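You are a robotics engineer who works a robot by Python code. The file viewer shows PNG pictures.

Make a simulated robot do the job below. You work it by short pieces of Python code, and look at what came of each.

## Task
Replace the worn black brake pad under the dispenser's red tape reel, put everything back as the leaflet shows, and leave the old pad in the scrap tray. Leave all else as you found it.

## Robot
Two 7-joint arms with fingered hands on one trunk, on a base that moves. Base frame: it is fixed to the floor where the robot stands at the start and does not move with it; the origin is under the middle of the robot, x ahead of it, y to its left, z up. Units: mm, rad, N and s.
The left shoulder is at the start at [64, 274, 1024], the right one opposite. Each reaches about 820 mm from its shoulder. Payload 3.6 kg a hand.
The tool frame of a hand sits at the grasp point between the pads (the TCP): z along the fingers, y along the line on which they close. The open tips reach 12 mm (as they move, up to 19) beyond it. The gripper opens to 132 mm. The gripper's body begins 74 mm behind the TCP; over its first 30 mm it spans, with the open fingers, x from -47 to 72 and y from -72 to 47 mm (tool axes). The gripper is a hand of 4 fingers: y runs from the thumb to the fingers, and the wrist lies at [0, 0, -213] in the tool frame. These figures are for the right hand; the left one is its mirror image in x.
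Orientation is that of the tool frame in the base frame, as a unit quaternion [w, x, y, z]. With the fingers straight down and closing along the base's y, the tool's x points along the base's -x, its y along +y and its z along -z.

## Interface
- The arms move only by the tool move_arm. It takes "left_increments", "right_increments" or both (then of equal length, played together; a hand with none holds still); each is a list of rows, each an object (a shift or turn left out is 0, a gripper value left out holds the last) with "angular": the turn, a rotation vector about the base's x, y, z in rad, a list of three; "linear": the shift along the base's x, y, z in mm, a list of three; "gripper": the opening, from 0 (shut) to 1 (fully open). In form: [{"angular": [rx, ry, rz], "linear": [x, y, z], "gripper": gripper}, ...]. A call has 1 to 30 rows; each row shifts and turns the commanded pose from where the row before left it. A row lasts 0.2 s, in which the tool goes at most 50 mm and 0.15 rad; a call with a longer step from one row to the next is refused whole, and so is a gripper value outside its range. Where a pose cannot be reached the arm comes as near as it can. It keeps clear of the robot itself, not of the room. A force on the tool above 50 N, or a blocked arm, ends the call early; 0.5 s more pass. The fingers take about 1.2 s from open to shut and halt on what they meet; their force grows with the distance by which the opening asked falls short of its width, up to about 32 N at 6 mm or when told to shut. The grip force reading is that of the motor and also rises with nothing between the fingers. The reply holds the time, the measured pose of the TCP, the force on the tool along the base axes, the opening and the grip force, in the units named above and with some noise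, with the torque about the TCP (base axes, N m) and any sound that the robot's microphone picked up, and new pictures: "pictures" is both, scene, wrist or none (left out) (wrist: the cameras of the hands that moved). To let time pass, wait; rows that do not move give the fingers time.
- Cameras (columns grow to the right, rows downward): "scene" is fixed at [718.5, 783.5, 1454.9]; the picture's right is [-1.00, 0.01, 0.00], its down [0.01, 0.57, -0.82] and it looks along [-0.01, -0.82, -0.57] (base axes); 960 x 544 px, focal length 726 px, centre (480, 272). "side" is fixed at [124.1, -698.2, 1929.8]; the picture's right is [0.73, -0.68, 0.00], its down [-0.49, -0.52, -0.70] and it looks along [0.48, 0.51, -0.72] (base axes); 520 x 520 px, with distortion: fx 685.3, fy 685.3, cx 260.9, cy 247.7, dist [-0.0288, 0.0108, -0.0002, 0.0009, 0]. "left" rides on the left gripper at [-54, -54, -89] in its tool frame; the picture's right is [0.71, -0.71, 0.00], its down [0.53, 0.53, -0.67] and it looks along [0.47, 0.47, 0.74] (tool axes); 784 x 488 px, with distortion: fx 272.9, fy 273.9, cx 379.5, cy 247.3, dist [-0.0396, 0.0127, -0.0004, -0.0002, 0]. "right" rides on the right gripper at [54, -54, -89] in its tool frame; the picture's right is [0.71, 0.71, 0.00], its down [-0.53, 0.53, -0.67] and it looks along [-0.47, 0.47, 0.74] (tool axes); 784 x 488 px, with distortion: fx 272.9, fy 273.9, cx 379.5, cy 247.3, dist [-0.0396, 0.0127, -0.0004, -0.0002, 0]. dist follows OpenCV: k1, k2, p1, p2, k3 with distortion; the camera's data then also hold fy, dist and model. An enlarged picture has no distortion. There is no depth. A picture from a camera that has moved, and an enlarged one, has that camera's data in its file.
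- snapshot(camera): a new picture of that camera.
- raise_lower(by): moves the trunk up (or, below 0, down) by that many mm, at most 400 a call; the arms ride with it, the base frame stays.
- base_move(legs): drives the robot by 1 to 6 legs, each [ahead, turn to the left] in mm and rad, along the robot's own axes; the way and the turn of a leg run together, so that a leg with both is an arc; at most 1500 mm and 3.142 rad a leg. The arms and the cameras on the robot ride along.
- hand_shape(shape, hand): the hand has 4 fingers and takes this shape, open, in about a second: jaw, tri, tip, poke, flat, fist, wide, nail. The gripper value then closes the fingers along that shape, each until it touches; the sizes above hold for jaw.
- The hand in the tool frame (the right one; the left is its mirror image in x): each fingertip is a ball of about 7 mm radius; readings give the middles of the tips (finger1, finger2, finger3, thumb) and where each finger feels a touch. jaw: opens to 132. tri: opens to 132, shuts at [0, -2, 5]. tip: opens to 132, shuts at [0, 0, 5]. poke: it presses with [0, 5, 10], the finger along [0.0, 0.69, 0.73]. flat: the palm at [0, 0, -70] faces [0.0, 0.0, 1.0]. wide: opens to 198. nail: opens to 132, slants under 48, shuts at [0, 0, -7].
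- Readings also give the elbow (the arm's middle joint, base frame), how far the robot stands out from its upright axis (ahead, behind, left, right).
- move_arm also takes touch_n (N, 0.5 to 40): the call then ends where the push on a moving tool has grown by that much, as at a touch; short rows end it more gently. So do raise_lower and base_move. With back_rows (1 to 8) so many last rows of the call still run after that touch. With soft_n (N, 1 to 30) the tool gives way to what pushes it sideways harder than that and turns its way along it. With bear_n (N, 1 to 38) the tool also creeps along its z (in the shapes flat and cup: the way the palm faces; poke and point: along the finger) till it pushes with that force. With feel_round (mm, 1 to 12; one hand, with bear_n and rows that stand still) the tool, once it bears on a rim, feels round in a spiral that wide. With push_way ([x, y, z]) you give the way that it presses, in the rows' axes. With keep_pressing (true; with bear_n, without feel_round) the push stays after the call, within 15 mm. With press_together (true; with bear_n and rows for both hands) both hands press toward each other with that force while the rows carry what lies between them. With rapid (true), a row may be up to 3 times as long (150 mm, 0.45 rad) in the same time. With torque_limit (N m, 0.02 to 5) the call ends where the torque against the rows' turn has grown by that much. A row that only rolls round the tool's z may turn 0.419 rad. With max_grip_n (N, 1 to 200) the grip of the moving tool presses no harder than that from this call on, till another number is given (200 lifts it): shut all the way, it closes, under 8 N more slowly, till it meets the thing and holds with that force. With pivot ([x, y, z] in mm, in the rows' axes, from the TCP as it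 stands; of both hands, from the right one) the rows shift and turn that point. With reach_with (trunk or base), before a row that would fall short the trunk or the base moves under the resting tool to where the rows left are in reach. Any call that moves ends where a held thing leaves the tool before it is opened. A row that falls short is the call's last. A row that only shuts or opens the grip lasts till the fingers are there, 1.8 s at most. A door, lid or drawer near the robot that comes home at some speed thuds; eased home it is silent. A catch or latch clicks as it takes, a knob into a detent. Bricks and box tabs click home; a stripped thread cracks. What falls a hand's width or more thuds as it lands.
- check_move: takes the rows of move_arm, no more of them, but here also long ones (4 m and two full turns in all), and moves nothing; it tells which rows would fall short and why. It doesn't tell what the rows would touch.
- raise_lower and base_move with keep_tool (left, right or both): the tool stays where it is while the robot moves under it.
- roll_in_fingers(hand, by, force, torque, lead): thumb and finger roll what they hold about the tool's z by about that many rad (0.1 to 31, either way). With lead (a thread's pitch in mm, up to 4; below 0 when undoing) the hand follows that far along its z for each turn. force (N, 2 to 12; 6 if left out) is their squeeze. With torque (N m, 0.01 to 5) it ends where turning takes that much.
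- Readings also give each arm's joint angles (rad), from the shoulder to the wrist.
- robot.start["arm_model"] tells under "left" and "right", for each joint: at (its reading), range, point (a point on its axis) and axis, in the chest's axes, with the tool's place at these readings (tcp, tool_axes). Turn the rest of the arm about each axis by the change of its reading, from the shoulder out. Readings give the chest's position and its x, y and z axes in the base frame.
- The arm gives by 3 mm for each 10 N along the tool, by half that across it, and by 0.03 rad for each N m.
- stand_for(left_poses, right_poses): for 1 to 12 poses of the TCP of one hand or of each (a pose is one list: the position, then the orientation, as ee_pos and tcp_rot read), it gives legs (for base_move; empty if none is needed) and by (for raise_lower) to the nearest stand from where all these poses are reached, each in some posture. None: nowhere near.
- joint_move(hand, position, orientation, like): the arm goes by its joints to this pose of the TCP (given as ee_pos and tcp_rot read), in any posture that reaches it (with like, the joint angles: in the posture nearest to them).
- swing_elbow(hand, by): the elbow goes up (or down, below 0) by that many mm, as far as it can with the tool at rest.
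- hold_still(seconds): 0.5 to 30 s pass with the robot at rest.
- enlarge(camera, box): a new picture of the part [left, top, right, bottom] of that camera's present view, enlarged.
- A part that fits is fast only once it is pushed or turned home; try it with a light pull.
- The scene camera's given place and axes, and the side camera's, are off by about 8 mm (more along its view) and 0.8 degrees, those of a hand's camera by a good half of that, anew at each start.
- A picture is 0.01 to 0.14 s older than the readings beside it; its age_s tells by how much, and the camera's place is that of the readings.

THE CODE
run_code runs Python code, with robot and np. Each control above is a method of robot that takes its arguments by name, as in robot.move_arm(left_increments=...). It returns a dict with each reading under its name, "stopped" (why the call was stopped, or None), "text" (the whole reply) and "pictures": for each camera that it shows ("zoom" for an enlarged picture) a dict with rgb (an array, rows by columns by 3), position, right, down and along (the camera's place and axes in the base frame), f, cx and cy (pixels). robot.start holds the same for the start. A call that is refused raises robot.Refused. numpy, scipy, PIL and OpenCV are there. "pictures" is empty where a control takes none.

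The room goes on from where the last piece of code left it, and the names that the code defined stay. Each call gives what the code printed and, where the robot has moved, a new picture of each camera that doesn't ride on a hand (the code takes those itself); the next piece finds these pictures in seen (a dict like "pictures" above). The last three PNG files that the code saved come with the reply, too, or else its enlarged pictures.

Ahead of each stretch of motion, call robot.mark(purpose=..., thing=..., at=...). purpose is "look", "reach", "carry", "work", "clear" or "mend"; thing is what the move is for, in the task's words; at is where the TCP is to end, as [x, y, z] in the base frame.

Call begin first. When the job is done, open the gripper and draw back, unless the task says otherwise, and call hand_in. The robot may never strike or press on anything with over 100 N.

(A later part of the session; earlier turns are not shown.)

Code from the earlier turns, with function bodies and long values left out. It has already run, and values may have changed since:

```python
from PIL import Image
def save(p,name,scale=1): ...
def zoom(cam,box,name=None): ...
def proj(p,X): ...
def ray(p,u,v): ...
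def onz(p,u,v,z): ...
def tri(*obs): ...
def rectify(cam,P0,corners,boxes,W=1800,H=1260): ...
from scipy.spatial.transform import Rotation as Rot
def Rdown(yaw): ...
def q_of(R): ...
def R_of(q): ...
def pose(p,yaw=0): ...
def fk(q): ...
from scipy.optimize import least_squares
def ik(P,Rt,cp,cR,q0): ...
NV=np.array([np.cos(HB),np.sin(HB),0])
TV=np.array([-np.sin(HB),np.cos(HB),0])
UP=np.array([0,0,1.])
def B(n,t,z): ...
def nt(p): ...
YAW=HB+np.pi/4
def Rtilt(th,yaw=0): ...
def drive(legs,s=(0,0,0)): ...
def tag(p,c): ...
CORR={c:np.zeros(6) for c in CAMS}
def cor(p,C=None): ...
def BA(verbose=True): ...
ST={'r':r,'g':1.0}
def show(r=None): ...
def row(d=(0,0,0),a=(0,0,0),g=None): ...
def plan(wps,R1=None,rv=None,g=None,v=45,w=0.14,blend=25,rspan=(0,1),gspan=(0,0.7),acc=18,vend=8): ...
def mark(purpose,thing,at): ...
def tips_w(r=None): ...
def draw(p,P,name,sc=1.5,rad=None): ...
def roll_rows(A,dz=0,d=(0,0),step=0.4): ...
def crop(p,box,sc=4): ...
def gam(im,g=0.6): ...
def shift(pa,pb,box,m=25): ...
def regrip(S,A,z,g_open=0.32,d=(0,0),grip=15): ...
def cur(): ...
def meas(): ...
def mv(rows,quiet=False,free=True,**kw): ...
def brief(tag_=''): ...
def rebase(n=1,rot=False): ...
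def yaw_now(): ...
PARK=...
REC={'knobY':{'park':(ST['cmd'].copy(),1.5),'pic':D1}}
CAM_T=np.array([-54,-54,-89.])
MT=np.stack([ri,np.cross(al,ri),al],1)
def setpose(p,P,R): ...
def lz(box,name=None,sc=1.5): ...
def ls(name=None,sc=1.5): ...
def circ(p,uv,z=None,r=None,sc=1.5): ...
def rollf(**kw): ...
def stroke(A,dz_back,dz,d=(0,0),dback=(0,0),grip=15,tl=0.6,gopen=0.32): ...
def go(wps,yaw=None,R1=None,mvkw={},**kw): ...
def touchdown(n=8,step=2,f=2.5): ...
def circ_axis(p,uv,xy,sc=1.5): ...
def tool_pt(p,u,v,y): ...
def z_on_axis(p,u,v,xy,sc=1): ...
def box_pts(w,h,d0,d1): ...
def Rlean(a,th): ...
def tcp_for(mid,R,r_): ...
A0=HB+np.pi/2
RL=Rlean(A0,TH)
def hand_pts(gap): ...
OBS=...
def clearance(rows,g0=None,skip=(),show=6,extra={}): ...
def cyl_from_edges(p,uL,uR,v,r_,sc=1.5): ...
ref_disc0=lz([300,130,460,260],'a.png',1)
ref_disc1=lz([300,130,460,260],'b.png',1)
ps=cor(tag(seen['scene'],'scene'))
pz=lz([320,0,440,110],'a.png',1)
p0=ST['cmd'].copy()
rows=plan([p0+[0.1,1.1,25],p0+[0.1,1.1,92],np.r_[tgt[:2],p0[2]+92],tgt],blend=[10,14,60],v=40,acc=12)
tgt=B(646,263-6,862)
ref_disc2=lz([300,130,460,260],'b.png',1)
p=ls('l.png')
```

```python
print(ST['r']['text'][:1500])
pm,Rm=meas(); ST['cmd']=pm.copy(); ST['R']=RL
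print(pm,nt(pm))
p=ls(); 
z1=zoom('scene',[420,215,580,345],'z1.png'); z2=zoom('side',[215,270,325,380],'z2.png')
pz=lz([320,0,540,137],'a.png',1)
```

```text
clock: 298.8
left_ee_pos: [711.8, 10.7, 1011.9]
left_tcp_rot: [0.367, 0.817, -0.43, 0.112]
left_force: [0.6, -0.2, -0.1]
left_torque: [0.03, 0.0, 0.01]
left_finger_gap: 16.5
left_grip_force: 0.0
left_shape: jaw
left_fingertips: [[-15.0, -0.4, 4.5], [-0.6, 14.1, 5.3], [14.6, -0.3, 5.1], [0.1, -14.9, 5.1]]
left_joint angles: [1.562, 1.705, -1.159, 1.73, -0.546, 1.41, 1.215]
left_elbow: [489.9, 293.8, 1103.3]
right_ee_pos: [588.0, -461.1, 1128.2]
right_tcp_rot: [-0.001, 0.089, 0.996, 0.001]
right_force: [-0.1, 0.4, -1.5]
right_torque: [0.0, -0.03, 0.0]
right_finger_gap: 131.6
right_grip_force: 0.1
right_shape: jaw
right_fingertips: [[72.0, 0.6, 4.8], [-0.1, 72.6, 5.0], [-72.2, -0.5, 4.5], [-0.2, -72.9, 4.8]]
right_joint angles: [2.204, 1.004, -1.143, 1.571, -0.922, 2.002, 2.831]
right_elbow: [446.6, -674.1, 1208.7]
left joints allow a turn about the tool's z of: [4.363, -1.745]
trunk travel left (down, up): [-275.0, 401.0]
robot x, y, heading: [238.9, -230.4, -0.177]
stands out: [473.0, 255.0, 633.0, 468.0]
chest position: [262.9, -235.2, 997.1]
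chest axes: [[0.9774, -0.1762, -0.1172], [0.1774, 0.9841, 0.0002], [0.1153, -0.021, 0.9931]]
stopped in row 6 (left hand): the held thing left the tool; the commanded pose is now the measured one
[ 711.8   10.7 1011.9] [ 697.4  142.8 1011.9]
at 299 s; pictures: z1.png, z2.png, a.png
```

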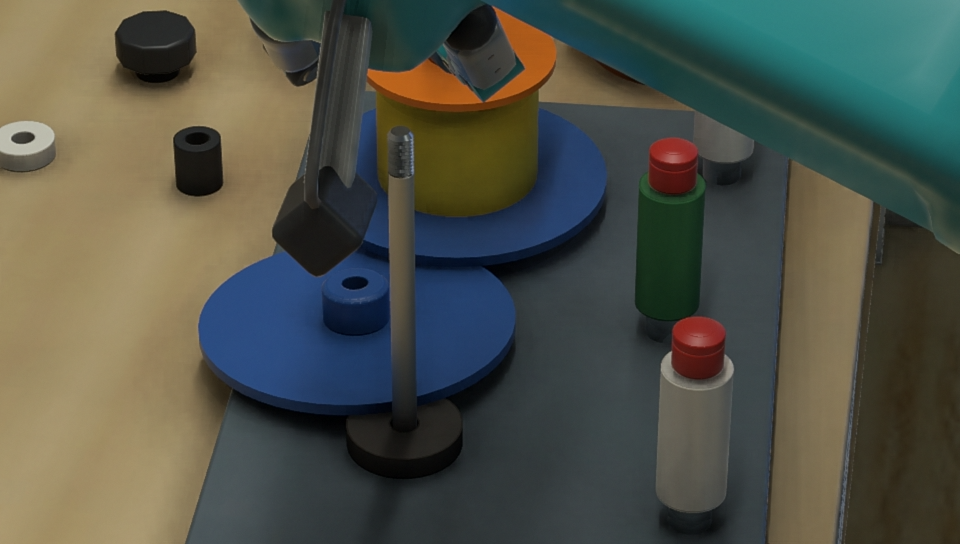

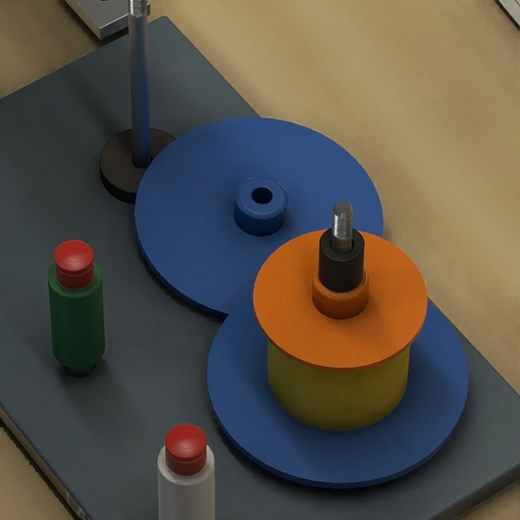

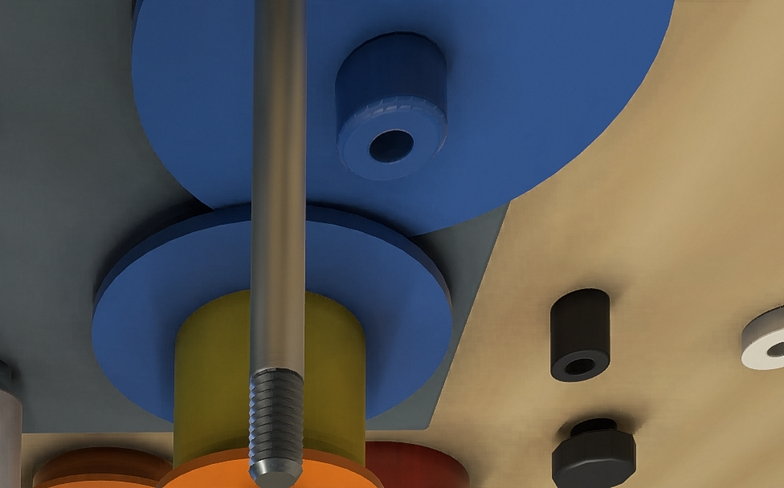

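```python
z1c=cor(tag(z1,'scene')); z2c=cor(tag(z2,'side')); pzc=cor(pz)
print(z1['rgb'].shape,z2['rgb'].shape,pz['rgb'].shape)
H,e=tri((z1c,355,283),(z2c,262,195),(pzc,391,146)); print('hub top',H,nt(H),e)
H2,e=tri((z1c,355,283),(z2c,262,195)); print('hub top fixed cams',H2,nt(H2),e)
T_,e=tri((z1c,401,132),(pzc,275,474)); print('spindle tip',T_,nt(T_),e)
# disc rim fit (top edge)
obs=[(z1c,[(199,320),(215,283),(250,259),(490,277),(516,317),(497,363),(440,395),(350,406),(270,394),(215,358)]),
     (z2c,[(135,205),(150,165),(190,132),(255,117),(320,133),(365,168),(383,212),(160,275),(200,303)]),
     (pzc,[(132,75),(150,140),(190,192),(440,228),(520,198),(600,137),(650,70),(672,8)])]
def f(v):
    c=v[:3]; nrm=np.array([v[3],v[4],1.]); nrm/=np.linalg.norm(nrm); out=[]
    for q,uv in obs:
        for a,b in uv:
            o,d=ray(q,a,b); s=((c-o)@nrm)/(d@nrm); out.append(np.linalg.norm(o+s*d-c)-v[5])
    out+=list(2*(c+14*nrm-H))
    return np.array(out)
s=least_squares(f,np.r_[H-[0,0,14],0,0,54]); print(s.x.round(3),np.abs(s.fun).max(),nt(s.x[:3]))
DC=s.x
print('dist to R',np.linalg.norm(H[:2]-[717,-8]),'to Y',np.linalg.norm(H[:2]-[697.5,-150.7]))
# old pad from hand camera
v=REC['oldpad_view']; 
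top=[(195,300),(215,243),(270,196),(380,173),(490,194),(555,250),(578,312),(560,372),(500,421),(260,410),(208,355)]
bot=[(197,210),(230,145),(290,102),(375,82),(460,94),(530,138),(577,205)]
print(circ(v,top,r=20,sc=1),circ(v,bot,r=20,sc=1))
print(circ(v,top,z=845.5,sc=1),circ(v,bot,z=837.5,sc=1))
```

```text
(544, 960, 3) (520, 520, 3) (488, 784, 3)
hub top [735.4 -66.7 858.3] [735.   71.2 858.3] [0.8, 0.6, 1.2]
hub top fixed cams [735.5 -67.2 858.9] [735.2  70.7 858.9] [0.1, 0.1]
spindle tip [718.5 -10.1 954.2] [707.9 123.7 954.2] [1.1, 1.1]
[ 7.34982e+02 -6.57400e+01  8.44302e+02 -6.00000e-03 -7.90000e-02
  5.36710e+01] 3.1780608995274164 [734.4  72.  844.3]
dist to R 61.516258013634086 to Y 92.15427282551795
(array([716.37, -12.96, 843.06,  20.  ]), 0.37) (array([716.21, -13.65, 834.12,  20.  ]), 0.32)
(array([717.05,  -9.61, 845.5 ,  19.42]), 0.36) (array([717.06,  -9.42, 837.5 ,  19.27]), 0.3)
at 299 s; pictures: none, as the robot has not moved
```

```python
for u,v in [(232,392),(187,543),(275,245)]: print('plate edge',nt(onz(z1c,u,v,835.5)))
Hh=np.array([735.4,-66.9,858.6]); ND=np.array([-0.006,-0.079,1.]); ND/=np.linalg.norm(ND)
OBS['spindleY']=(np.array([697.5,-150.7,0]),4,956.6); OBS['capY']=(np.array([697.5,-150.7,0]),37,901)
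def Rtilt(nrm,yaw): 
    a=np.cross(UP,nrm); return Rot.from_rotvec(a)*Rdown(yaw)
sv=(ST['cmd'].copy(),ST['R'])
for k in (0,0.5,1):
  for yw in (0.5,0.6,0.7):
    nn=UP*(1-k)+ND*k
    ST['cmd']=Hh+nn*100; ST['R']=Rtilt(nn,yw); print(k,yw,end=' ')
    clearance([row(-nn*20)]*5,g0=36/132,skip=('table','discY'),show=3)
ST['cmd'],ST['R']=sv
```

```text
plate edge [770.5 106.8 835.5]
plate edge [767.  185.3 835.5]
plate edge [774.6  19.6 835.5]
0 0.5 [('spindleR', (1.6, 'f2', 2)), ('capY', (12.5, 'f3', 4)), ('spacerY', (35.1, 'palm', 4))]
0 0.6 [('spindleR', (5.6, 'f2', 1)), ('capY', (8.2, 'f3', 4)), ('spacerY', (32.6, 'f3', 4))]
0 0.7 [('capY', (4.2, 'f3', 4)), ('spindleR', (10.1, 'f2', 1)), ('spacerY', (28.6, 'f3', 4))]
0.5 0.5 [('spindleR', (3.1, 'f2', 4)), ('capY', (10.8, 'f3', 4)), ('spacerY', (32.2, 'palm', 4))]
0.5 0.6 [('capY', (6.5, 'f3', 4)), ('spindleR', (7.1, 'f2', 4)), ('spacerY', (29.6, 'f3', 2))]
0.5 0.7 [('capY', (2.5, 'f3', 4)), ('spindleR', (11.5, 'f2', 4)), ('spacerY', (25.6, 'f3', 2))]
1 0.5 [('spindleR', (4.7, 'f2', 4)), ('capY', (9.1, 'f3', 4)), ('spacerY', (29.6, 'palm', 4))]
1 0.6 [('capY', (4.8, 'f3', 4)), ('spindleR', (8.5, 'f2', 4)), ('spacerY', (26.6, 'f3', 2))]
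1 0.7 [('capY', (0.9, 'f3', 4)), ('spindleR', (12.9, 'f2', 4)), ('spacerY', (22.6, 'f3', 2))]
at 299 s; pictures: none, as the robot has not moved
```

```python
mark('mend','blue disc',Hh)
RD=Rtilt(ND,0.585)
rows=plan([Hh+ND*150,Hh+ND*26],R1=RD,g=37/132,blend=30,v=30,rspan=(0,0.68),gspan=(0,0.5),w=0.145)
print(len(rows)); clearance(rows,g0=16.5/132,skip=('table','discY'))
print(robot.check_move(left_increments=rows)['text'][:300])
```

```text
18
[('capY', (9.6, 'f3', 17)), ('spindleR', (9.7, 'f2', 17)), ('spacerY', (27.1, 'f3', 15)), ('spindleY', (33.8, 'f3', 13)), ('rollG', (51.5, 'f3', 17)), ('rollW1', (80.9, 'f2', 17))]
every row is in reach
left fingertips at the last pose, as now bent (base frame): [[743.0, -64.0, 880.0], [730.0, -62.0, 880.0], [727.0, -74.0, 879.0], [739.0, -76.0, 879.0]]
at 299 s; pictures: scene, side
```

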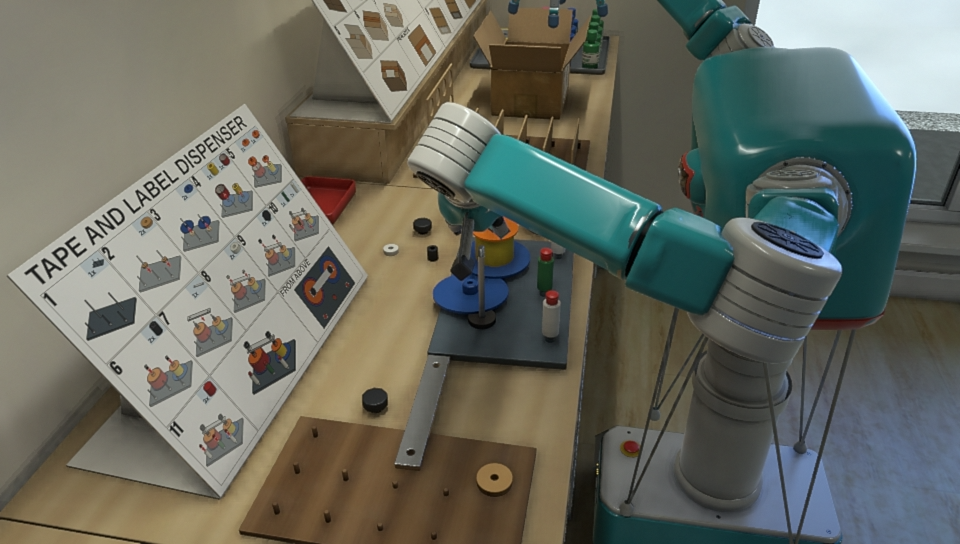

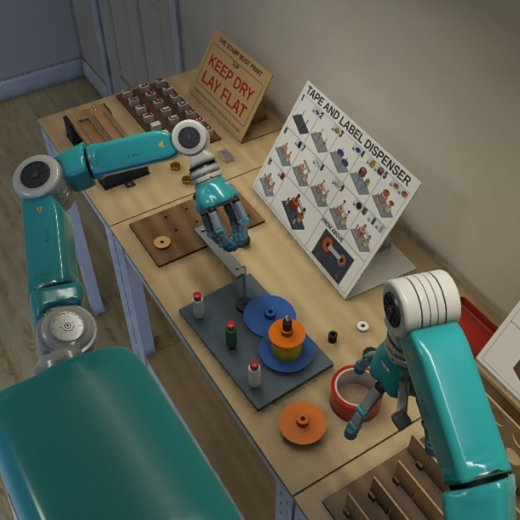

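```python
mv(rows); ST['yaw']=0.585
p=ls('l.png'); pz=lz([320,150,440,290],'a.png',1)
```

```text
t=303.3 cmd=[735.2 -68.9 884.5] err=[-1.8 -1.4  0.3] rerr=[-0.008  0.008  0.004] yaw=0.58 F=[0.6, 0.5, 0.4] mF=None Tz=0.01 gap=37.3 grip=0.1 q7=0.272 off=(-0.1,0.5)
at 303 s; pictures: scene, side, l.png, a.png
```

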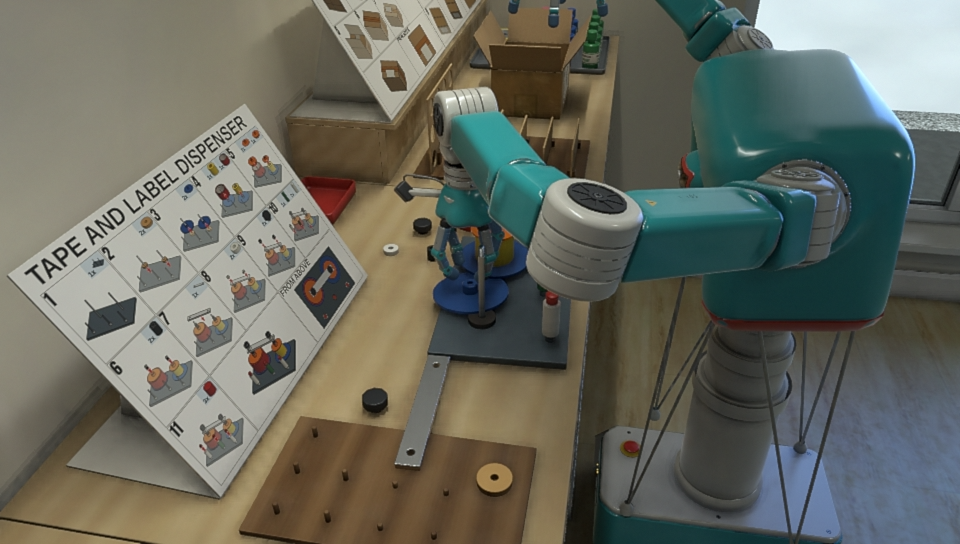

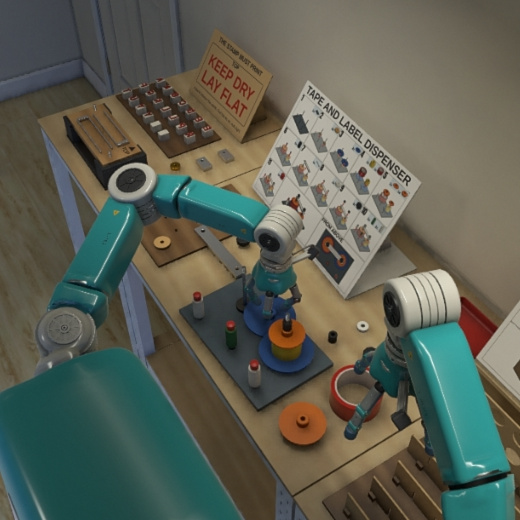

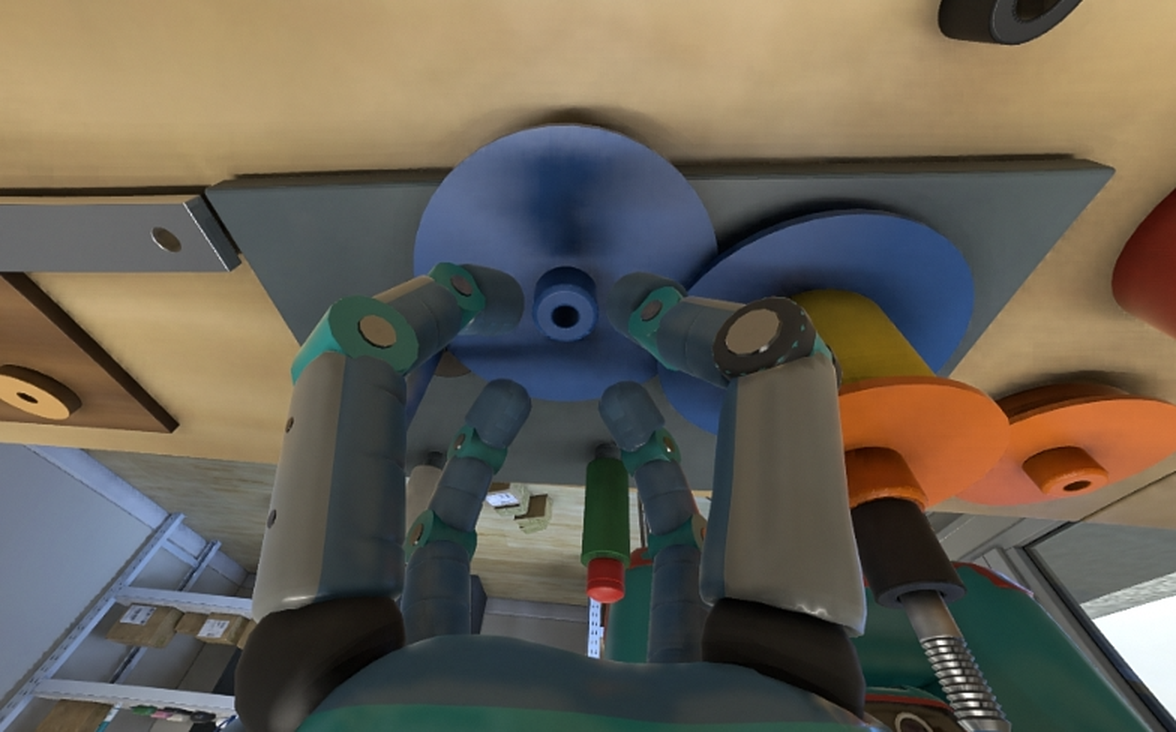

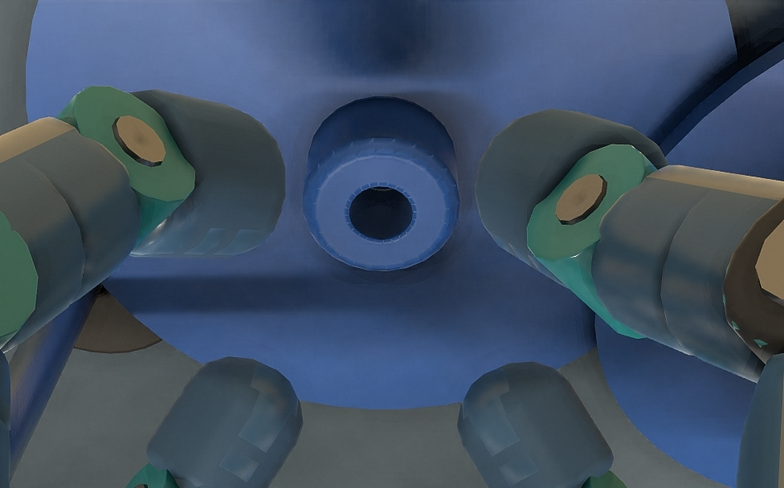

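```python
q=cor(pz); pc,Rc=cur()
def fit_tool_circle(q,uv,r_,d0):
    pc,Rc=cur(); zt=Rc.apply([0,0,1])
    def f(v):
        c=pc+Rc.apply(v); out=[]
        for a,b in uv:
            o,d=ray(q,a,b); s=((c-o)@zt)/(d@zt); out.append(np.linalg.norm(o+s*d-c)-r_)
        return out
    s=least_squares(f,[0,0,d0]); return s.x.round(2),np.abs(s.fun).max().round(2)
def on_tool_z(q,u,v,zz):
    pc,Rc=cur(); o,d=ray(q,u,v); o=Rc.inv().apply(o-pc); d=Rc.inv().apply(d); return (o+d*(zz-o[2])/d[2]).round(2)
print(on_tool_z(q,381,213,26),on_tool_z(q,381,213,28))
print(fit_tool_circle(q,[(306,165),(322,122),(350,103),(380,97),(412,103),(440,124),(455,160)],11.5,40))
qq=cor(p)
print(fit_tool_circle(qq,np.array([(414,250),(425,205),(460,160),(510,131),(565,123),(620,131),(670,161),(705,205),(717,245),(565,402),(540,400),(595,400)])/1.5,54,40))
# implied tool-frame location from fixed cameras using measured pose
pm,Rm=meas(); print(Rm.inv().apply(Hh-pm))
```

```text
[ 0.27  1.04 26.  ] [ 1.22  2.04 28.  ]
(array([-0.15,  0.98, 38.43]), np.float64(0.09))
(array([-0.32,  0.49, 37.04]), np.float64(0.96))
[-2.57933478  0.1412605  26.3690553 ]
at 303 s; pictures: none, as the robot has not moved
```

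```python
go([ST['cmd']+ST['R'].apply([-0.2,0.7,24.3])],v=12,acc=8,vend=4)
mv([row(g=0.0)],max_grip_n=10)
print(ST['r'].get('left_touch'),ST['r']['left_fingertips'])
p=ls('l.png'); pz=lz([320,200,440,320],'a.png',1)
```

```text
t=304.4 cmd=[735.2 -66.3 860.3] err=[-0.2 -0.3  0.6] rerr=[-0.008  0.008  0.004] yaw=0.58 F=[0.3, 0.0, 0.3] mF=None Tz=0.01 gap=37.3 grip=0.1 q7=0.276 off=(-0.1,0.5)
 t=305.7 cmd=[735.2 -66.3 860.3] err=[-0.1 -0.6  0.7] rerr=[-0.008  0.008  0.004] yaw=0.58 F=[0.0, -0.9, 1.6] mF=[-0.21, 0.24, 0.55] Tz=0.01 gap=15.4 grip=6.7 q7=0.276 off=(0.1,0.5)
[[-9.9, 0.6, 5.9], [-0.1, 11.4, 6.4], [10.9, -0.2, 5.6], [-0.3, -9.9, 5.6]] [[-15.6, -0.8, 4.9], [-0.3, 16.0, 6.3], [15.8, 0.0, 5.8], [0.5, -14.9, 5.9]]
at 306 s; pictures: scene, side, l.png, a.png
```

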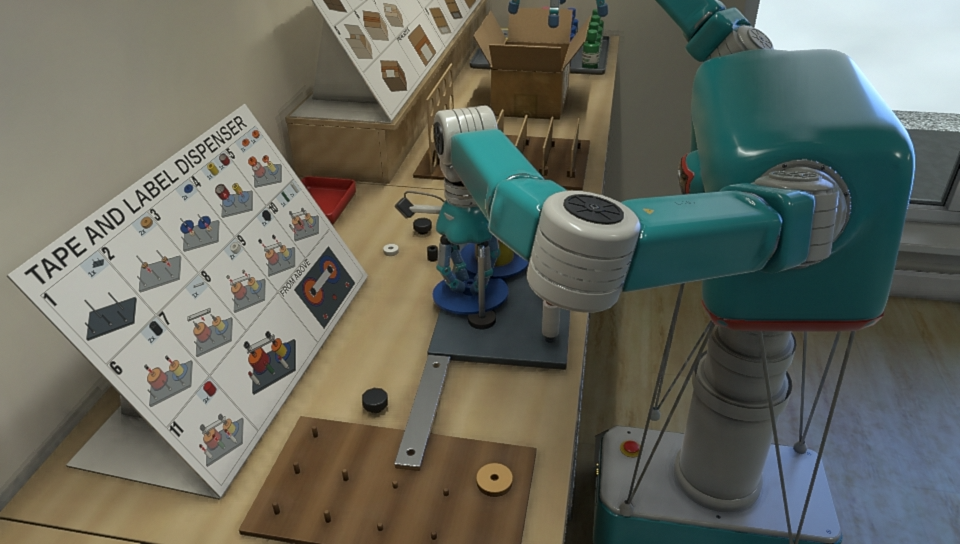

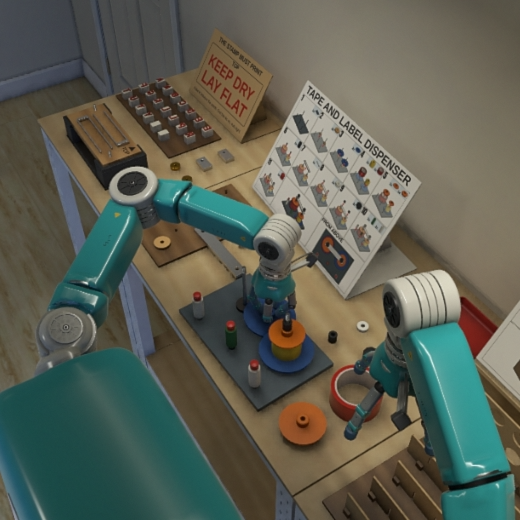

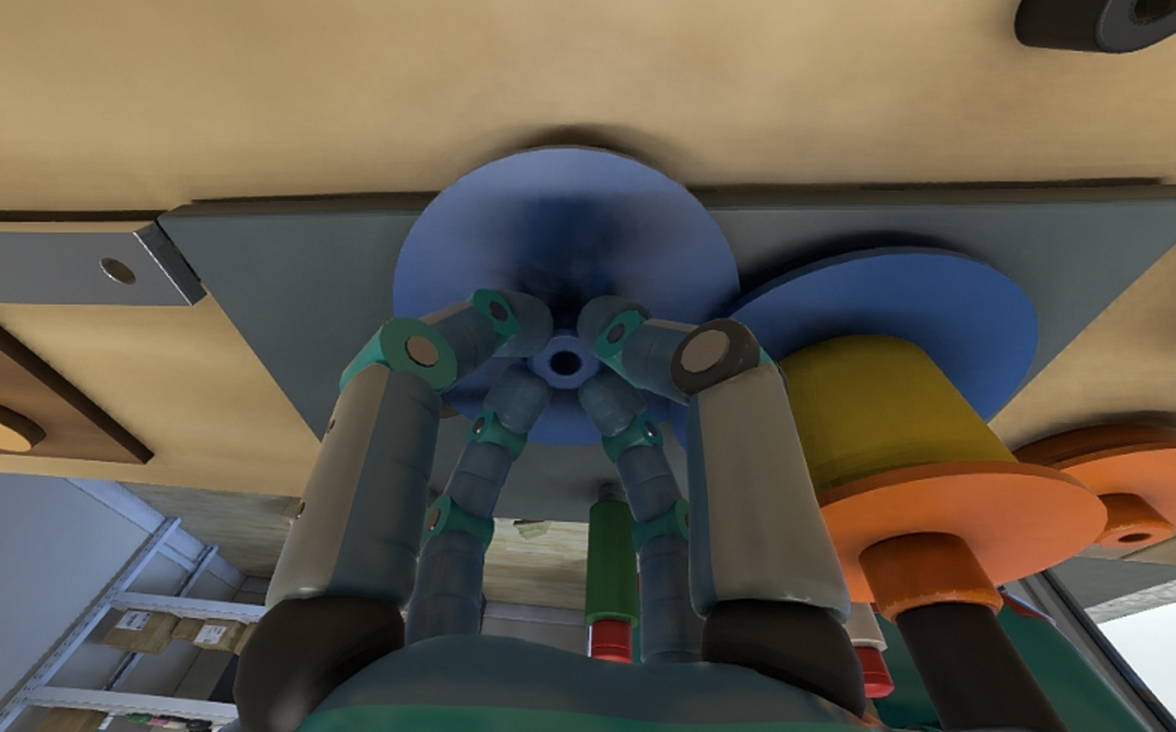

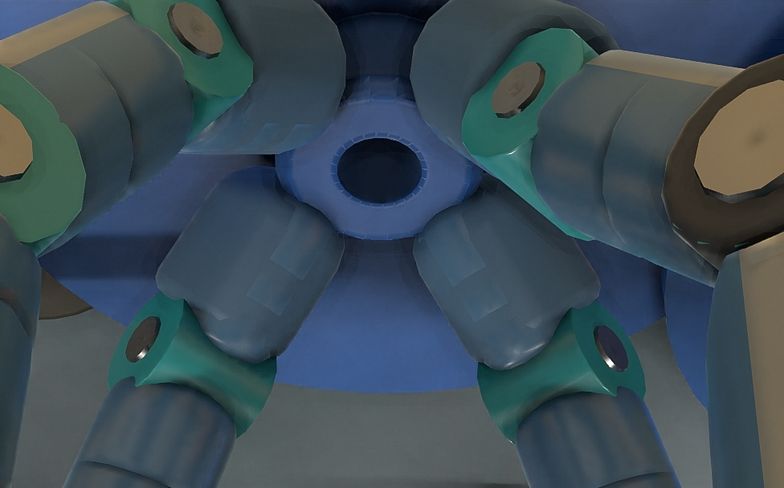

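```python
c0=ST['cmd'].copy(); PARK['disc']=B(836,85,0)
mark('carry','blue disc',B(836,85,840))
Rl=Rot.from_rotvec([0.008,-0.008,-0.004])*Rdown(YAW)   # takes out the small offset left by the stop
rows=plan([c0+B(46,7,1.5),B(836,85,864),B(836,85,846)],R1=Rl,blend=[10,10],v=16,acc=6,vend=5,rspan=(0.42,0.85))
print(len(rows)); clearance(rows,g0=18/132,skip=('table','discY'))
mv(rows); ST['R']=Rdown(YAW); ST['yaw']=YAW
print(ST['r'].get('left_touch'))
p=ls('l.png')
```

```text
10
[('capY', (9.0, 'f3', 0)), ('spindleR', (9.6, 'f2', 1)), ('leaflet', (28.8, 'cam', 9)), ('spacerY', (30.2, 'palm', 0)), ('spindleY', (37.5, 'palm', 0)), ('rollG', (53.3, 'f3', 0))]
STOPPED: stopped in row 6 (left hand): the held thing left the tool; the commanded pose is now the measured one | off [-55.3   1.5  17.7] [ 0.06   0.01  -0.003]
 t=307.4 cmd=[837.2 -71.9 846. ] err=[-55.3   1.5  17.7] rerr=[ 0.06   0.01  -0.003] yaw=0.59 F=[1.2, -0.5, 4.0] mF=None Tz=-0.01 gap=5.2 grip=0.0 q7=0.138 off=(-0.2,-0.5)
[None, [1.5, 6.1, 9.8], [5.4, 0.1, 9.4], None]
at 308 s; pictures: scene, side, l.png
```

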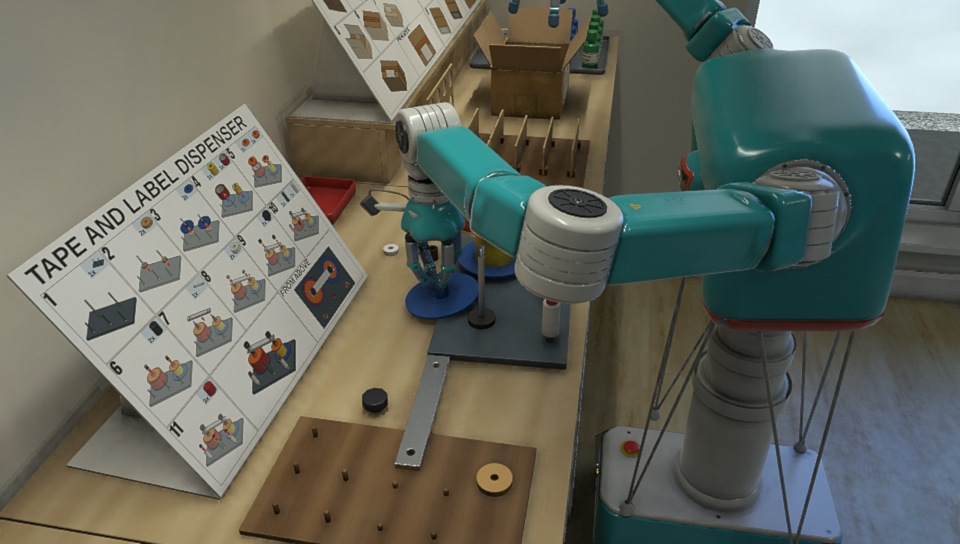

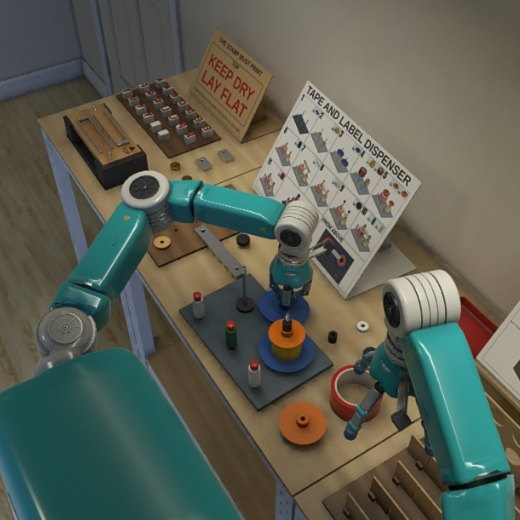

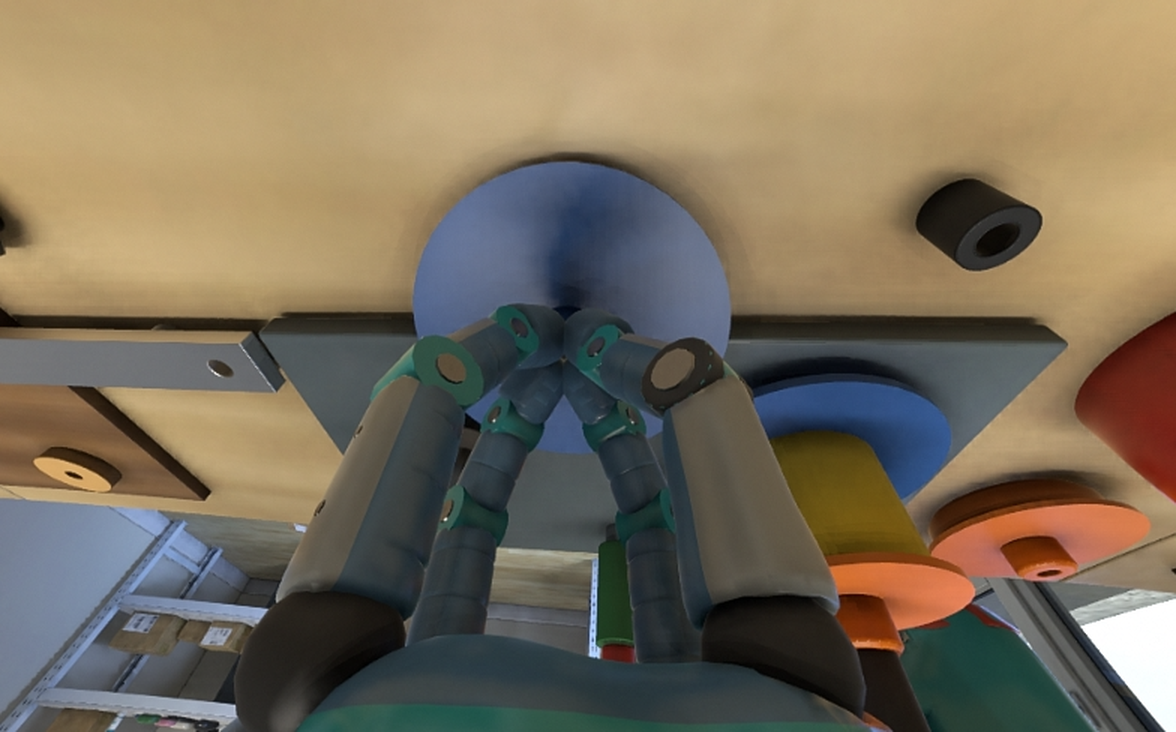

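```python
pm,Rm=meas(); ST['cmd']=pm.copy(); ST['R']=Rm
print({k:v for k,v in ST['r'].items() if k.startswith('left')})
for k,v in REC.items(): print(k, list(v.keys())[:12] if isinstance(v,dict) else type(v))
z1=zoom('scene',[380,230,520,345],'z1.png'); z2=zoom('side',[240,270,330,360],'z2.png')
```

```text
{'left_ee_pos': [781.9, -70.4, 863.7], 'left_tcp_rot': [0.009, -0.291, 0.956, 0.033], 'left_force': [1.2, -0.5, 4.0], 'left_torque': [-0.04, 0.04, -0.01], 'left_finger_gap': 5.2, 'left_grip_force': 0.0, 'left_shape': 'jaw', 'left_fingertips': [[-8.4, -0.3, 5.0], [0.0, 8.3, 5.1], [7.9, -0.2, 4.5], [0.0, -9.3, 5.8]], 'left_touch': [None, [1.5, 6.1, 9.8], [5.4, 0.1, 9.4], None], 'left_joint angles': [1.641, 1.072, -1.278, 1.658, -1.426, 1.66, 0.138], 'left_elbow': [630.9, 160.9, 1062.9], "left joints allow a turn about the tool's z of": [3.142, -2.793]}
knobY ['park', 'pic']
washerY ['off', 'pic_off', 'park', 'xy']
knobR ['park', 'pic', 'xy']
washerR ['park', 'xy']
bar ['off', 'park']
spacer ['off', 'pic_off', 'park', 'pic', 'xy']
cap ['grip', 'off', 'pic_off', 'park', 'pic']
reel ['grip', 'pic_grip', 'park', 'pic']
disc ['grip_cmd', 'R', 'ref0', 'full0', 'slide_xy', 'ref1', 'ref2']
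oldpad_view ['position', 'right', 'down', 'along', 'f', 'cx', 'cy', 'age_s', 'rgb', 'cam', 'raw_position', 'tcp']
at 308 s; pictures: z1.png, z2.png
```

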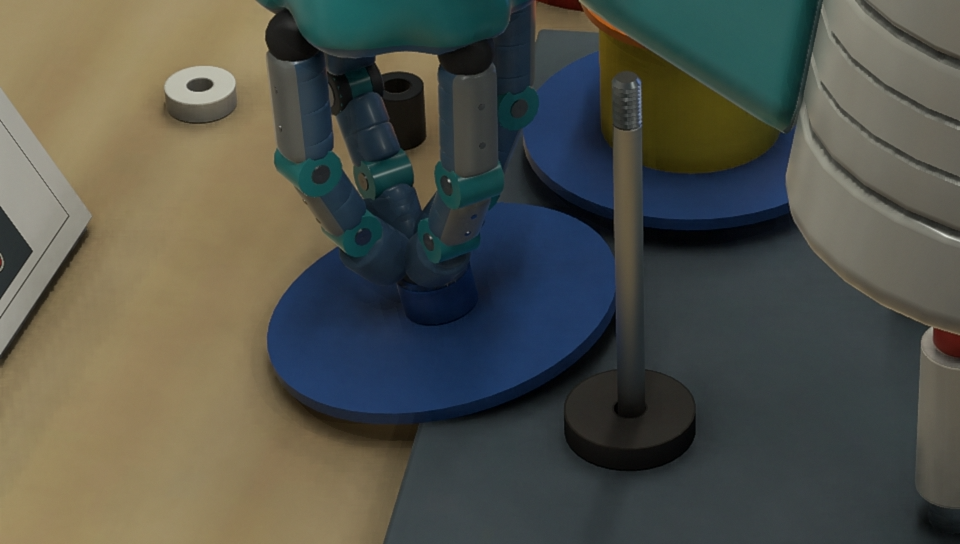

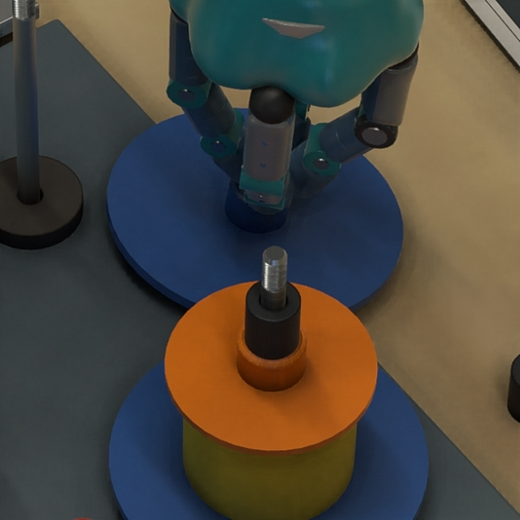

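```python
for k in ('cap','spacer'):
    for kk in ('pic_off','pic'):
        v=REC[k][kk]; print(k,kk,type(v), v['rgb'].shape if isinstance(v,dict) else len(v), v['f'] if isinstance(v,dict) else '')
save(REC['cap']['pic_off'],'a.png'); save(REC['cap']['pic'],'b.png'); save(REC['spacer']['pic_off'],'c.png')
print(REC['cap']['grip'],REC['cap']['off'],REC['cap']['park'])
```

```text
cap pic_off <class 'dict'> (488, 784, 3) 1210.9
cap pic <class 'dict'> (488, 784, 3) 1210.9
spacer pic_off <class 'dict'> (488, 784, 3) 886.3
spacer pic <class 'dict'> (488, 784, 3) 1210.9
(array([717.06986157,  -8.48779647, 912.5       ]), 0.5983981633974482) (array([717.06986157,  -8.48779647, 998.        ]), 0.5983981633974482) (array([ 607.99266868, -282.96627861,  851.7       ]), 0.5983981633974482)
at 308 s; pictures: a.png, b.png, c.png
```

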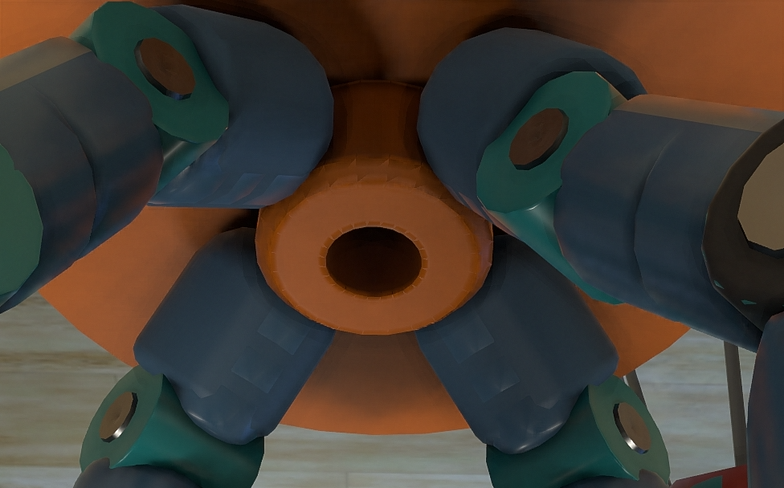

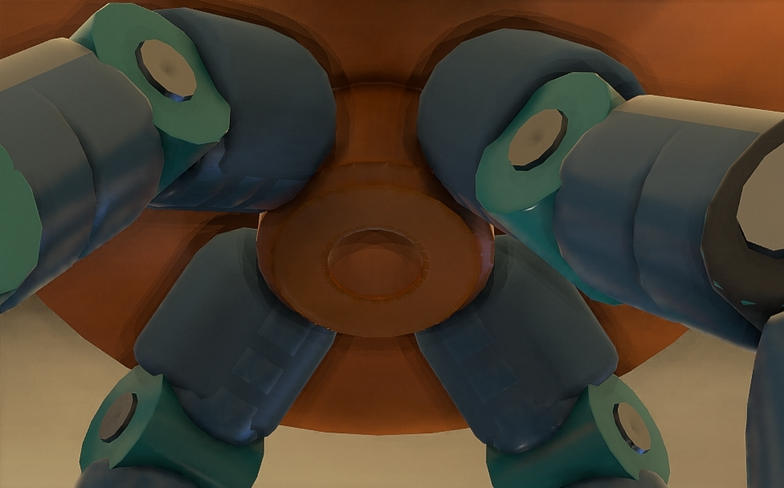

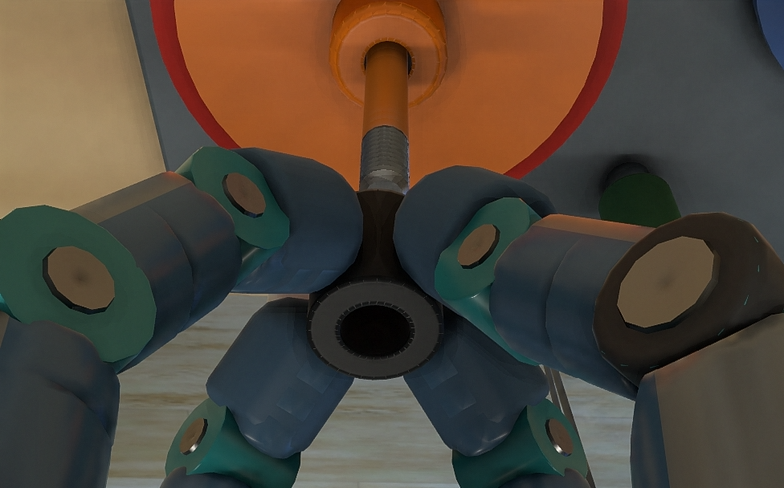

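```python
def tool_ray(pic,u,v):
    q=cor(pic); pc,Rc=pic['tcp']; o,d=ray(q,u,v); return Rc.inv().apply(o-pc),Rc.inv().apply(d)
def tool_circle(pic,uv,r_=None,z=None,d0=5):
    R_=[tool_ray(pic,a,b) for a,b in uv]
    def f(v):
        zz=v[2] if z is None else z; rr=v[3] if r_ is None else r_
        return np.r_[[np.linalg.norm((o+d*(zz-o[2])/d[2])[:2]-v[:2])-rr for o,d in R_],1e-5*v[2:]]
    s=least_squares(f,[0,0,d0 if z is None else z,r_ or 10]); return s.x.round(2),np.abs(s.fun).max().round(2)
def tool_axis_z(pic,u,v,xy=(0,0)):
    o,d=tool_ray(pic,u,v); s=((np.array(xy)-o[:2])@d[:2])/(d[:2]@d[:2]); return (o+s*d).round(2)
print(type(pz['tcp']),pz['f'])
print('cap hole',tool_axis_z(REC['cap']['pic_off'],373,262),'width mm at that depth',236/1210.9)
print('disc hole',tool_axis_z(pz,380,171),204/pz['f'])
for pic,u,v,w in ((REC['cap']['pic_off'],373,262,236),(pz,380,171,204)):
    X_=tool_axis_z(pic,u,v); o,d=tool_ray(pic,392,244); print(((X_-o)@d)*w/pic['f'])
print('cap base',tool_circle(REC['cap']['pic_off'],[(330,88),(350,82),(378,79),(400,82),(420,87)],r_=11.5,d0=12))
print('cap hole',tool_circle(REC['cap']['pic_off'],[(326,262),(373,227),(421,262),(373,297),(340,237),(407,237),(340,287),(407,287)],z=0))
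print('disc hole',tool_circle(pz,[(337,171),(380,138),(422,171),(380,203)],z=1))
```

```text
<class 'numpy.ndarray'> 1110.1
Traceback (most recent call last):
  File "code96", line 13, in <module>
    print('cap hole',tool_axis_z(REC['cap']['pic_off'],373,262),'width mm at that depth',236/1210.9)
                     ~~~~~~~~~~~^^^^^^^^^^^^^^^^^^^^^^^^^^^^^^^
  File "code96", line 11, in tool_axis_z
    o,d=tool_ray(pic,u,v); s=((np.array(xy)-o[:2])@d[:2])/(d[:2]@d[:2]); return (o+s*d).round(2)
        ~~~~~~~~^^^^^^^^^
  File "code96", line 3, in tool_ray
    q=cor(pic); pc,Rc=pic['tcp']; o,d=ray(q,u,v); return Rc.inv().apply(o-pc),Rc.inv().apply(d)
                ^^^^^
ValueError: too many values to unpack (expected 2)
at 308 s; pictures: none, as the robot has not moved
```

```python
print(CAM_T,MT,CORR['left'])
def tool_ray(pic,u,v):
    q=cor(setpose(dict(pic),np.zeros(3),Rot.identity())) if False else None
```

```text
[-54. -54. -89.] [[ 0.70710678  0.5267875   0.47169368]
 [-0.70710678  0.5267875   0.47169368]
 [ 0.         -0.66707561  0.74499002]] [ 1.48646248 -1.50874951 -0.82941719 -0.00537613 -0.00412604 -0.00799025]
at 308 s; pictures: none, as the robot has not moved
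```

```python
def tool_ray(pic,u,v):
    return ray(cor(setpose(dict(pic),np.zeros(3),Rot.identity())),u,v)
print('cap hole',tool_axis_z(REC['cap']['pic_off'],373,262))
print('disc hole',tool_axis_z(pz,380,171))
for pic,u,v,w in ((REC['cap']['pic_off'],373,262,236),(pz,380,171,204)):
    X_=tool_axis_z(pic,u,v); o,d=tool_ray(pic,392,244); print('width',((X_-o)@d)*w/pic['f'])
print('cap base',tool_circle(REC['cap']['pic_off'],[(330,88),(350,82),(378,79),(400,82),(420,87)],r_=11.5,d0=12))
print('cap hole',tool_circle(REC['cap']['pic_off'],[(326,262),(373,227),(421,262),(373,297),(340,237),(407,237),(340,287),(407,287)],z=0))
print('disc hole',tool_circle(pz,[(337,171),(380,138),(422,171),(380,203)],z=1))
for zz in (10,12,14): print(zz,[ (lambda o,d:(o+d*(zz-o[2])/d[2]).round(1))(*tool_ray(pic,u,v)) for pic,u,v in((REC['cap']['pic_off'],378,79),(pz,380,12))])
```

```text
cap hole [-0.42  0.39 -3.55]
disc hole [-0.05  0.05  0.94]
width 22.494421858654402
width 21.78273747376536
cap base (array([ 3.61,  4.38, 18.66,  0.  ]), np.float64(0.05))
cap hole (array([ 1.95,  2.81, -0.  ,  4.73]), np.float64(0.05))
disc hole (array([-0.02,  0.16,  0.  ,  4.58]), np.float64(0.03))
10 [array([-8.5, -8.1, 10. ]), array([-10.1,  -9.9,  10. ])]
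12 [array([-7.5, -7.1, 12. ]), array([-9.2, -8.9, 12. ])]
14 [array([-6.6, -6.1, 14. ]), array([-8.3, -8. , 14. ])]
at 308 s; pictures: none, as the robot has not moved
```

```python
z1c=cor(tag(z1,'scene')); z2c=cor(tag(z2,'side'))
obs=[(z1c,[(268,328),(285,285),(330,249),(510,203),(560,211),(600,238),(612,300),(575,350),(500,392),(420,410),(340,402),(285,370)]),
     (z2c,[(107,200),(120,155),(160,121),(370,157),(398,200),(402,240),(385,280),(130,255),(180,297)])]
def fit_disc(obs,c0,n0=(0,0),r_=54):
    def f(v):
        c=v[:3]; nrm=np.array([v[3],v[4],1.]); nrm/=np.linalg.norm(nrm); out=[]
        for q,uv in obs:
            for a,b in uv:
                o,d=ray(q,a,b); s=((c-o)@nrm)/(d@nrm); out.append(np.linalg.norm(o+s*d-c)-r_)
        return np.array(out)
    s=least_squares(f,np.r_[c0,n0]); return s.x.round(3),np.abs(s.fun).max().round(2)
dfit,e=fit_disc(obs,[781,-70,838],(0.2,0)); print(dfit,e,nt(dfit[:3]))
OBS['disc']=(np.r_[dfit[:2],0],53,848); OBS['dischub']=(np.r_[dfit[:2],0]+3*NV,12,853)
TH=np.radians(44); RL2=Rlean(A0,TH); U2=RL2.apply([-1,-1,0])/np.sqrt(2)
SRc=np.array([717.2,-7.8,0]); r0=40.3; g0=(2*(r0-6.6))/132
pre=tcp_for(SRc+1.3*TV+UP*(835.5+7+12),RL2,r0); print(pre,nt(pre),g0*132)
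c0=ST['cmd'].copy()
rows=plan([c0+[0,0,95],np.r_[pre[:2],1018]+14*NV,np.r_[pre[:2],985],pre],R1=RL2,g=g0,blend=[45,25,12],v=36,rspan=(0.14,0.72),gspan=(0.1,0.5),w=0.145)
print(len(rows)); clearance(rows,g0=5/132,skip=('table','dischub'),show=7)
print(robot.check_move(left_increments=rows)['text'][:300])
P_=np.cumsum([w['linear'] for w in rows],0)+c0; print(np.array([nt(x) for x in P_]))
```

```text
[ 7.75959e+02 -6.68000e+01  8.40540e+02  1.53000e-01 -3.20000e-02] 1.38 [774.9  78.6 840.5]
[714.27647648 -23.25115639 877.89196407] [706.1 109.9 877.9] 67.39999999999999
21
[('spindleR', (1.3, 'palm', 20)), ('disc', (4.6, 'th', 0)), ('capY', (24.6, 'f3', 0)), ('discY', (34.0, 'f3', 0)), ('rollW1', (35.4, 'f1', 17)), ('rollG', (38.0, 'f2', 20)), ('bar1', (43.6, 'cam', 20))]
every row is in reach
left fingertips at the last pose, as now bent (base frame): [[709.0, -21.0, 867.0], [708.0, -28.0, 875.0], [718.0, -30.0, 875.0], [720.0, -23.0, 867.0]]
[[ 781.4   76.2  869.4]
 [ 781.4   76.2  883.3]
 [ 781.4   76.2  899.6]
 [ 781.3   76.2  915.9]
 [ 779.9   77.   932.2]
 [ 776.2   79.   947.9]
 [ 770.1   82.4  962.6]
 [ 761.8   87.   975.9]
 [ 751.7   92.5  987.4]
 [ 740.8   98.6  998. ]
 [ 729.3  104.7 1007.7]
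 [ 715.6  109.7 1005.8]
 [ 709.   109.9  991. ]
 [ 706.2  109.9  974.9]
 [ 706.1  109.9  958.6]
 [ 706.1  109.9  942.3]
 [ 706.1  109.9  926. ]
 [ 706.1  109.9  909.6]
 [ 706.1  109.9  893.3]
 [ 706.1  109.9  881.5]
 [ 706.1  109.9  877.9]]
at 308 s; pictures: scene, side
```

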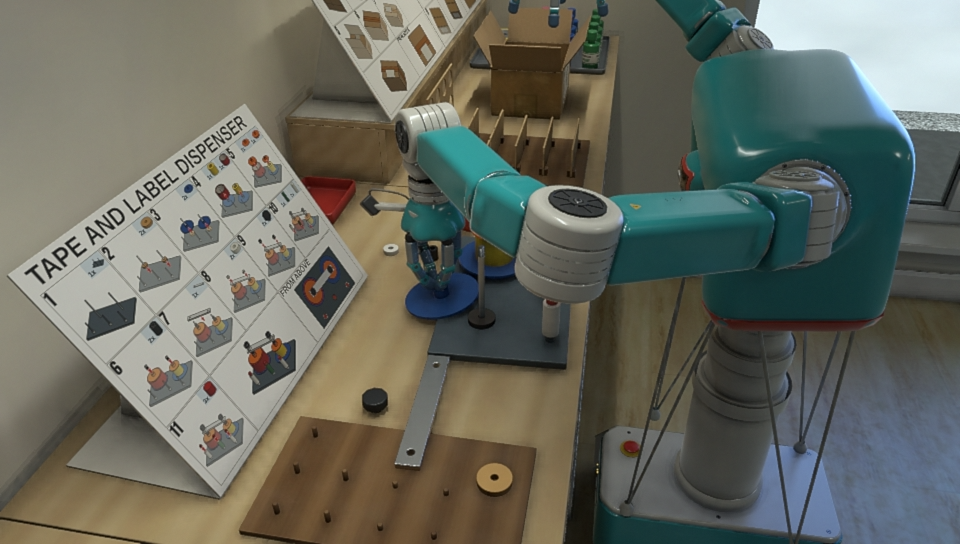

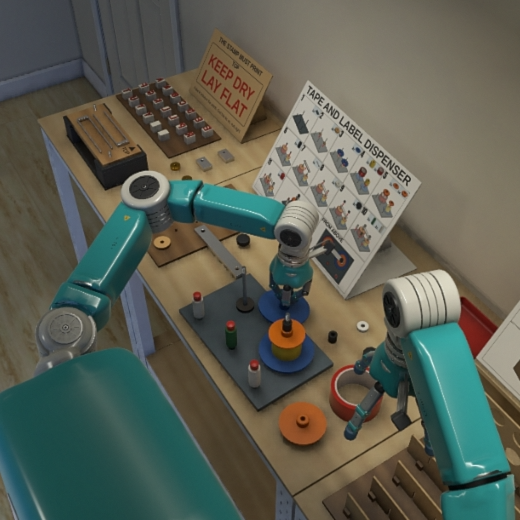

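```python
TH=np.radians(48); RL2=Rlean(A0,TH); U2=RL2.apply([-1,-1,0])/np.sqrt(2)
pre=tcp_for(SRc+1.3*TV+UP*(835.5+7+12),RL2,r0); print(pre,nt(pre))
rows=plan([c0+[0,0,95],np.r_[pre[:2],1022]+14*NV,np.r_[pre[:2],985],pre],R1=RL2,g=g0,blend=[45,25,12],v=36,rspan=(0.14,0.74),gspan=(0.1,0.5),w=0.148)
print(len(rows)); clearance(rows,g0=5/132,skip=('table','dischub'),show=5)
sv=ST['cmd'].copy(),ST['R']; ST['cmd'],ST['R']=pre.copy(),RL2; clearance([row([0,0,-14])],g0=g0,skip=('table',),show=5); ST['cmd'],ST['R']=sv
mark('reach','old black brake pad',pre-[0,0,13])
mv(rows); ST['yaw']=A0+np.pi/4
p=ls('l.png'); pz=lz([280,110,480,235],'a.png',1)
```

```text
[714.58754705 -21.60711282 879.02260768] [706.1 111.6 879. ]
20
[('disc', (4.7, 'th', 0)), ('spindleR', (8.0, 'palm', 19)), ('capY', (24.6, 'f3', 0)), ('discY', (34.1, 'f3', 0)), ('rollW1', (35.7, 'f1', 19))]
[('disc', (2.9, 'th', 0)), ('spindleR', (7.7, 'palm', 0)), ('bar2', (24.2, 'cam', 0)), ('bar1', (24.7, 'cam', 0)), ('bar3', (26.6, 'cam', 0))]
 t=312.2 cmd=[714.6 -21.6 879. ] err=[ 0.1  2.2 -3.2] rerr=[ 0.003  0.001 -0.005] yaw=2.36 F=[-0.2, -0.1, -0.2] mF=None Tz=-0.02 gap=66.8 grip=0.1 q7=1.016 off=(0.4,0.3)
at 312 s; pictures: scene, side, l.png, a.png
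```

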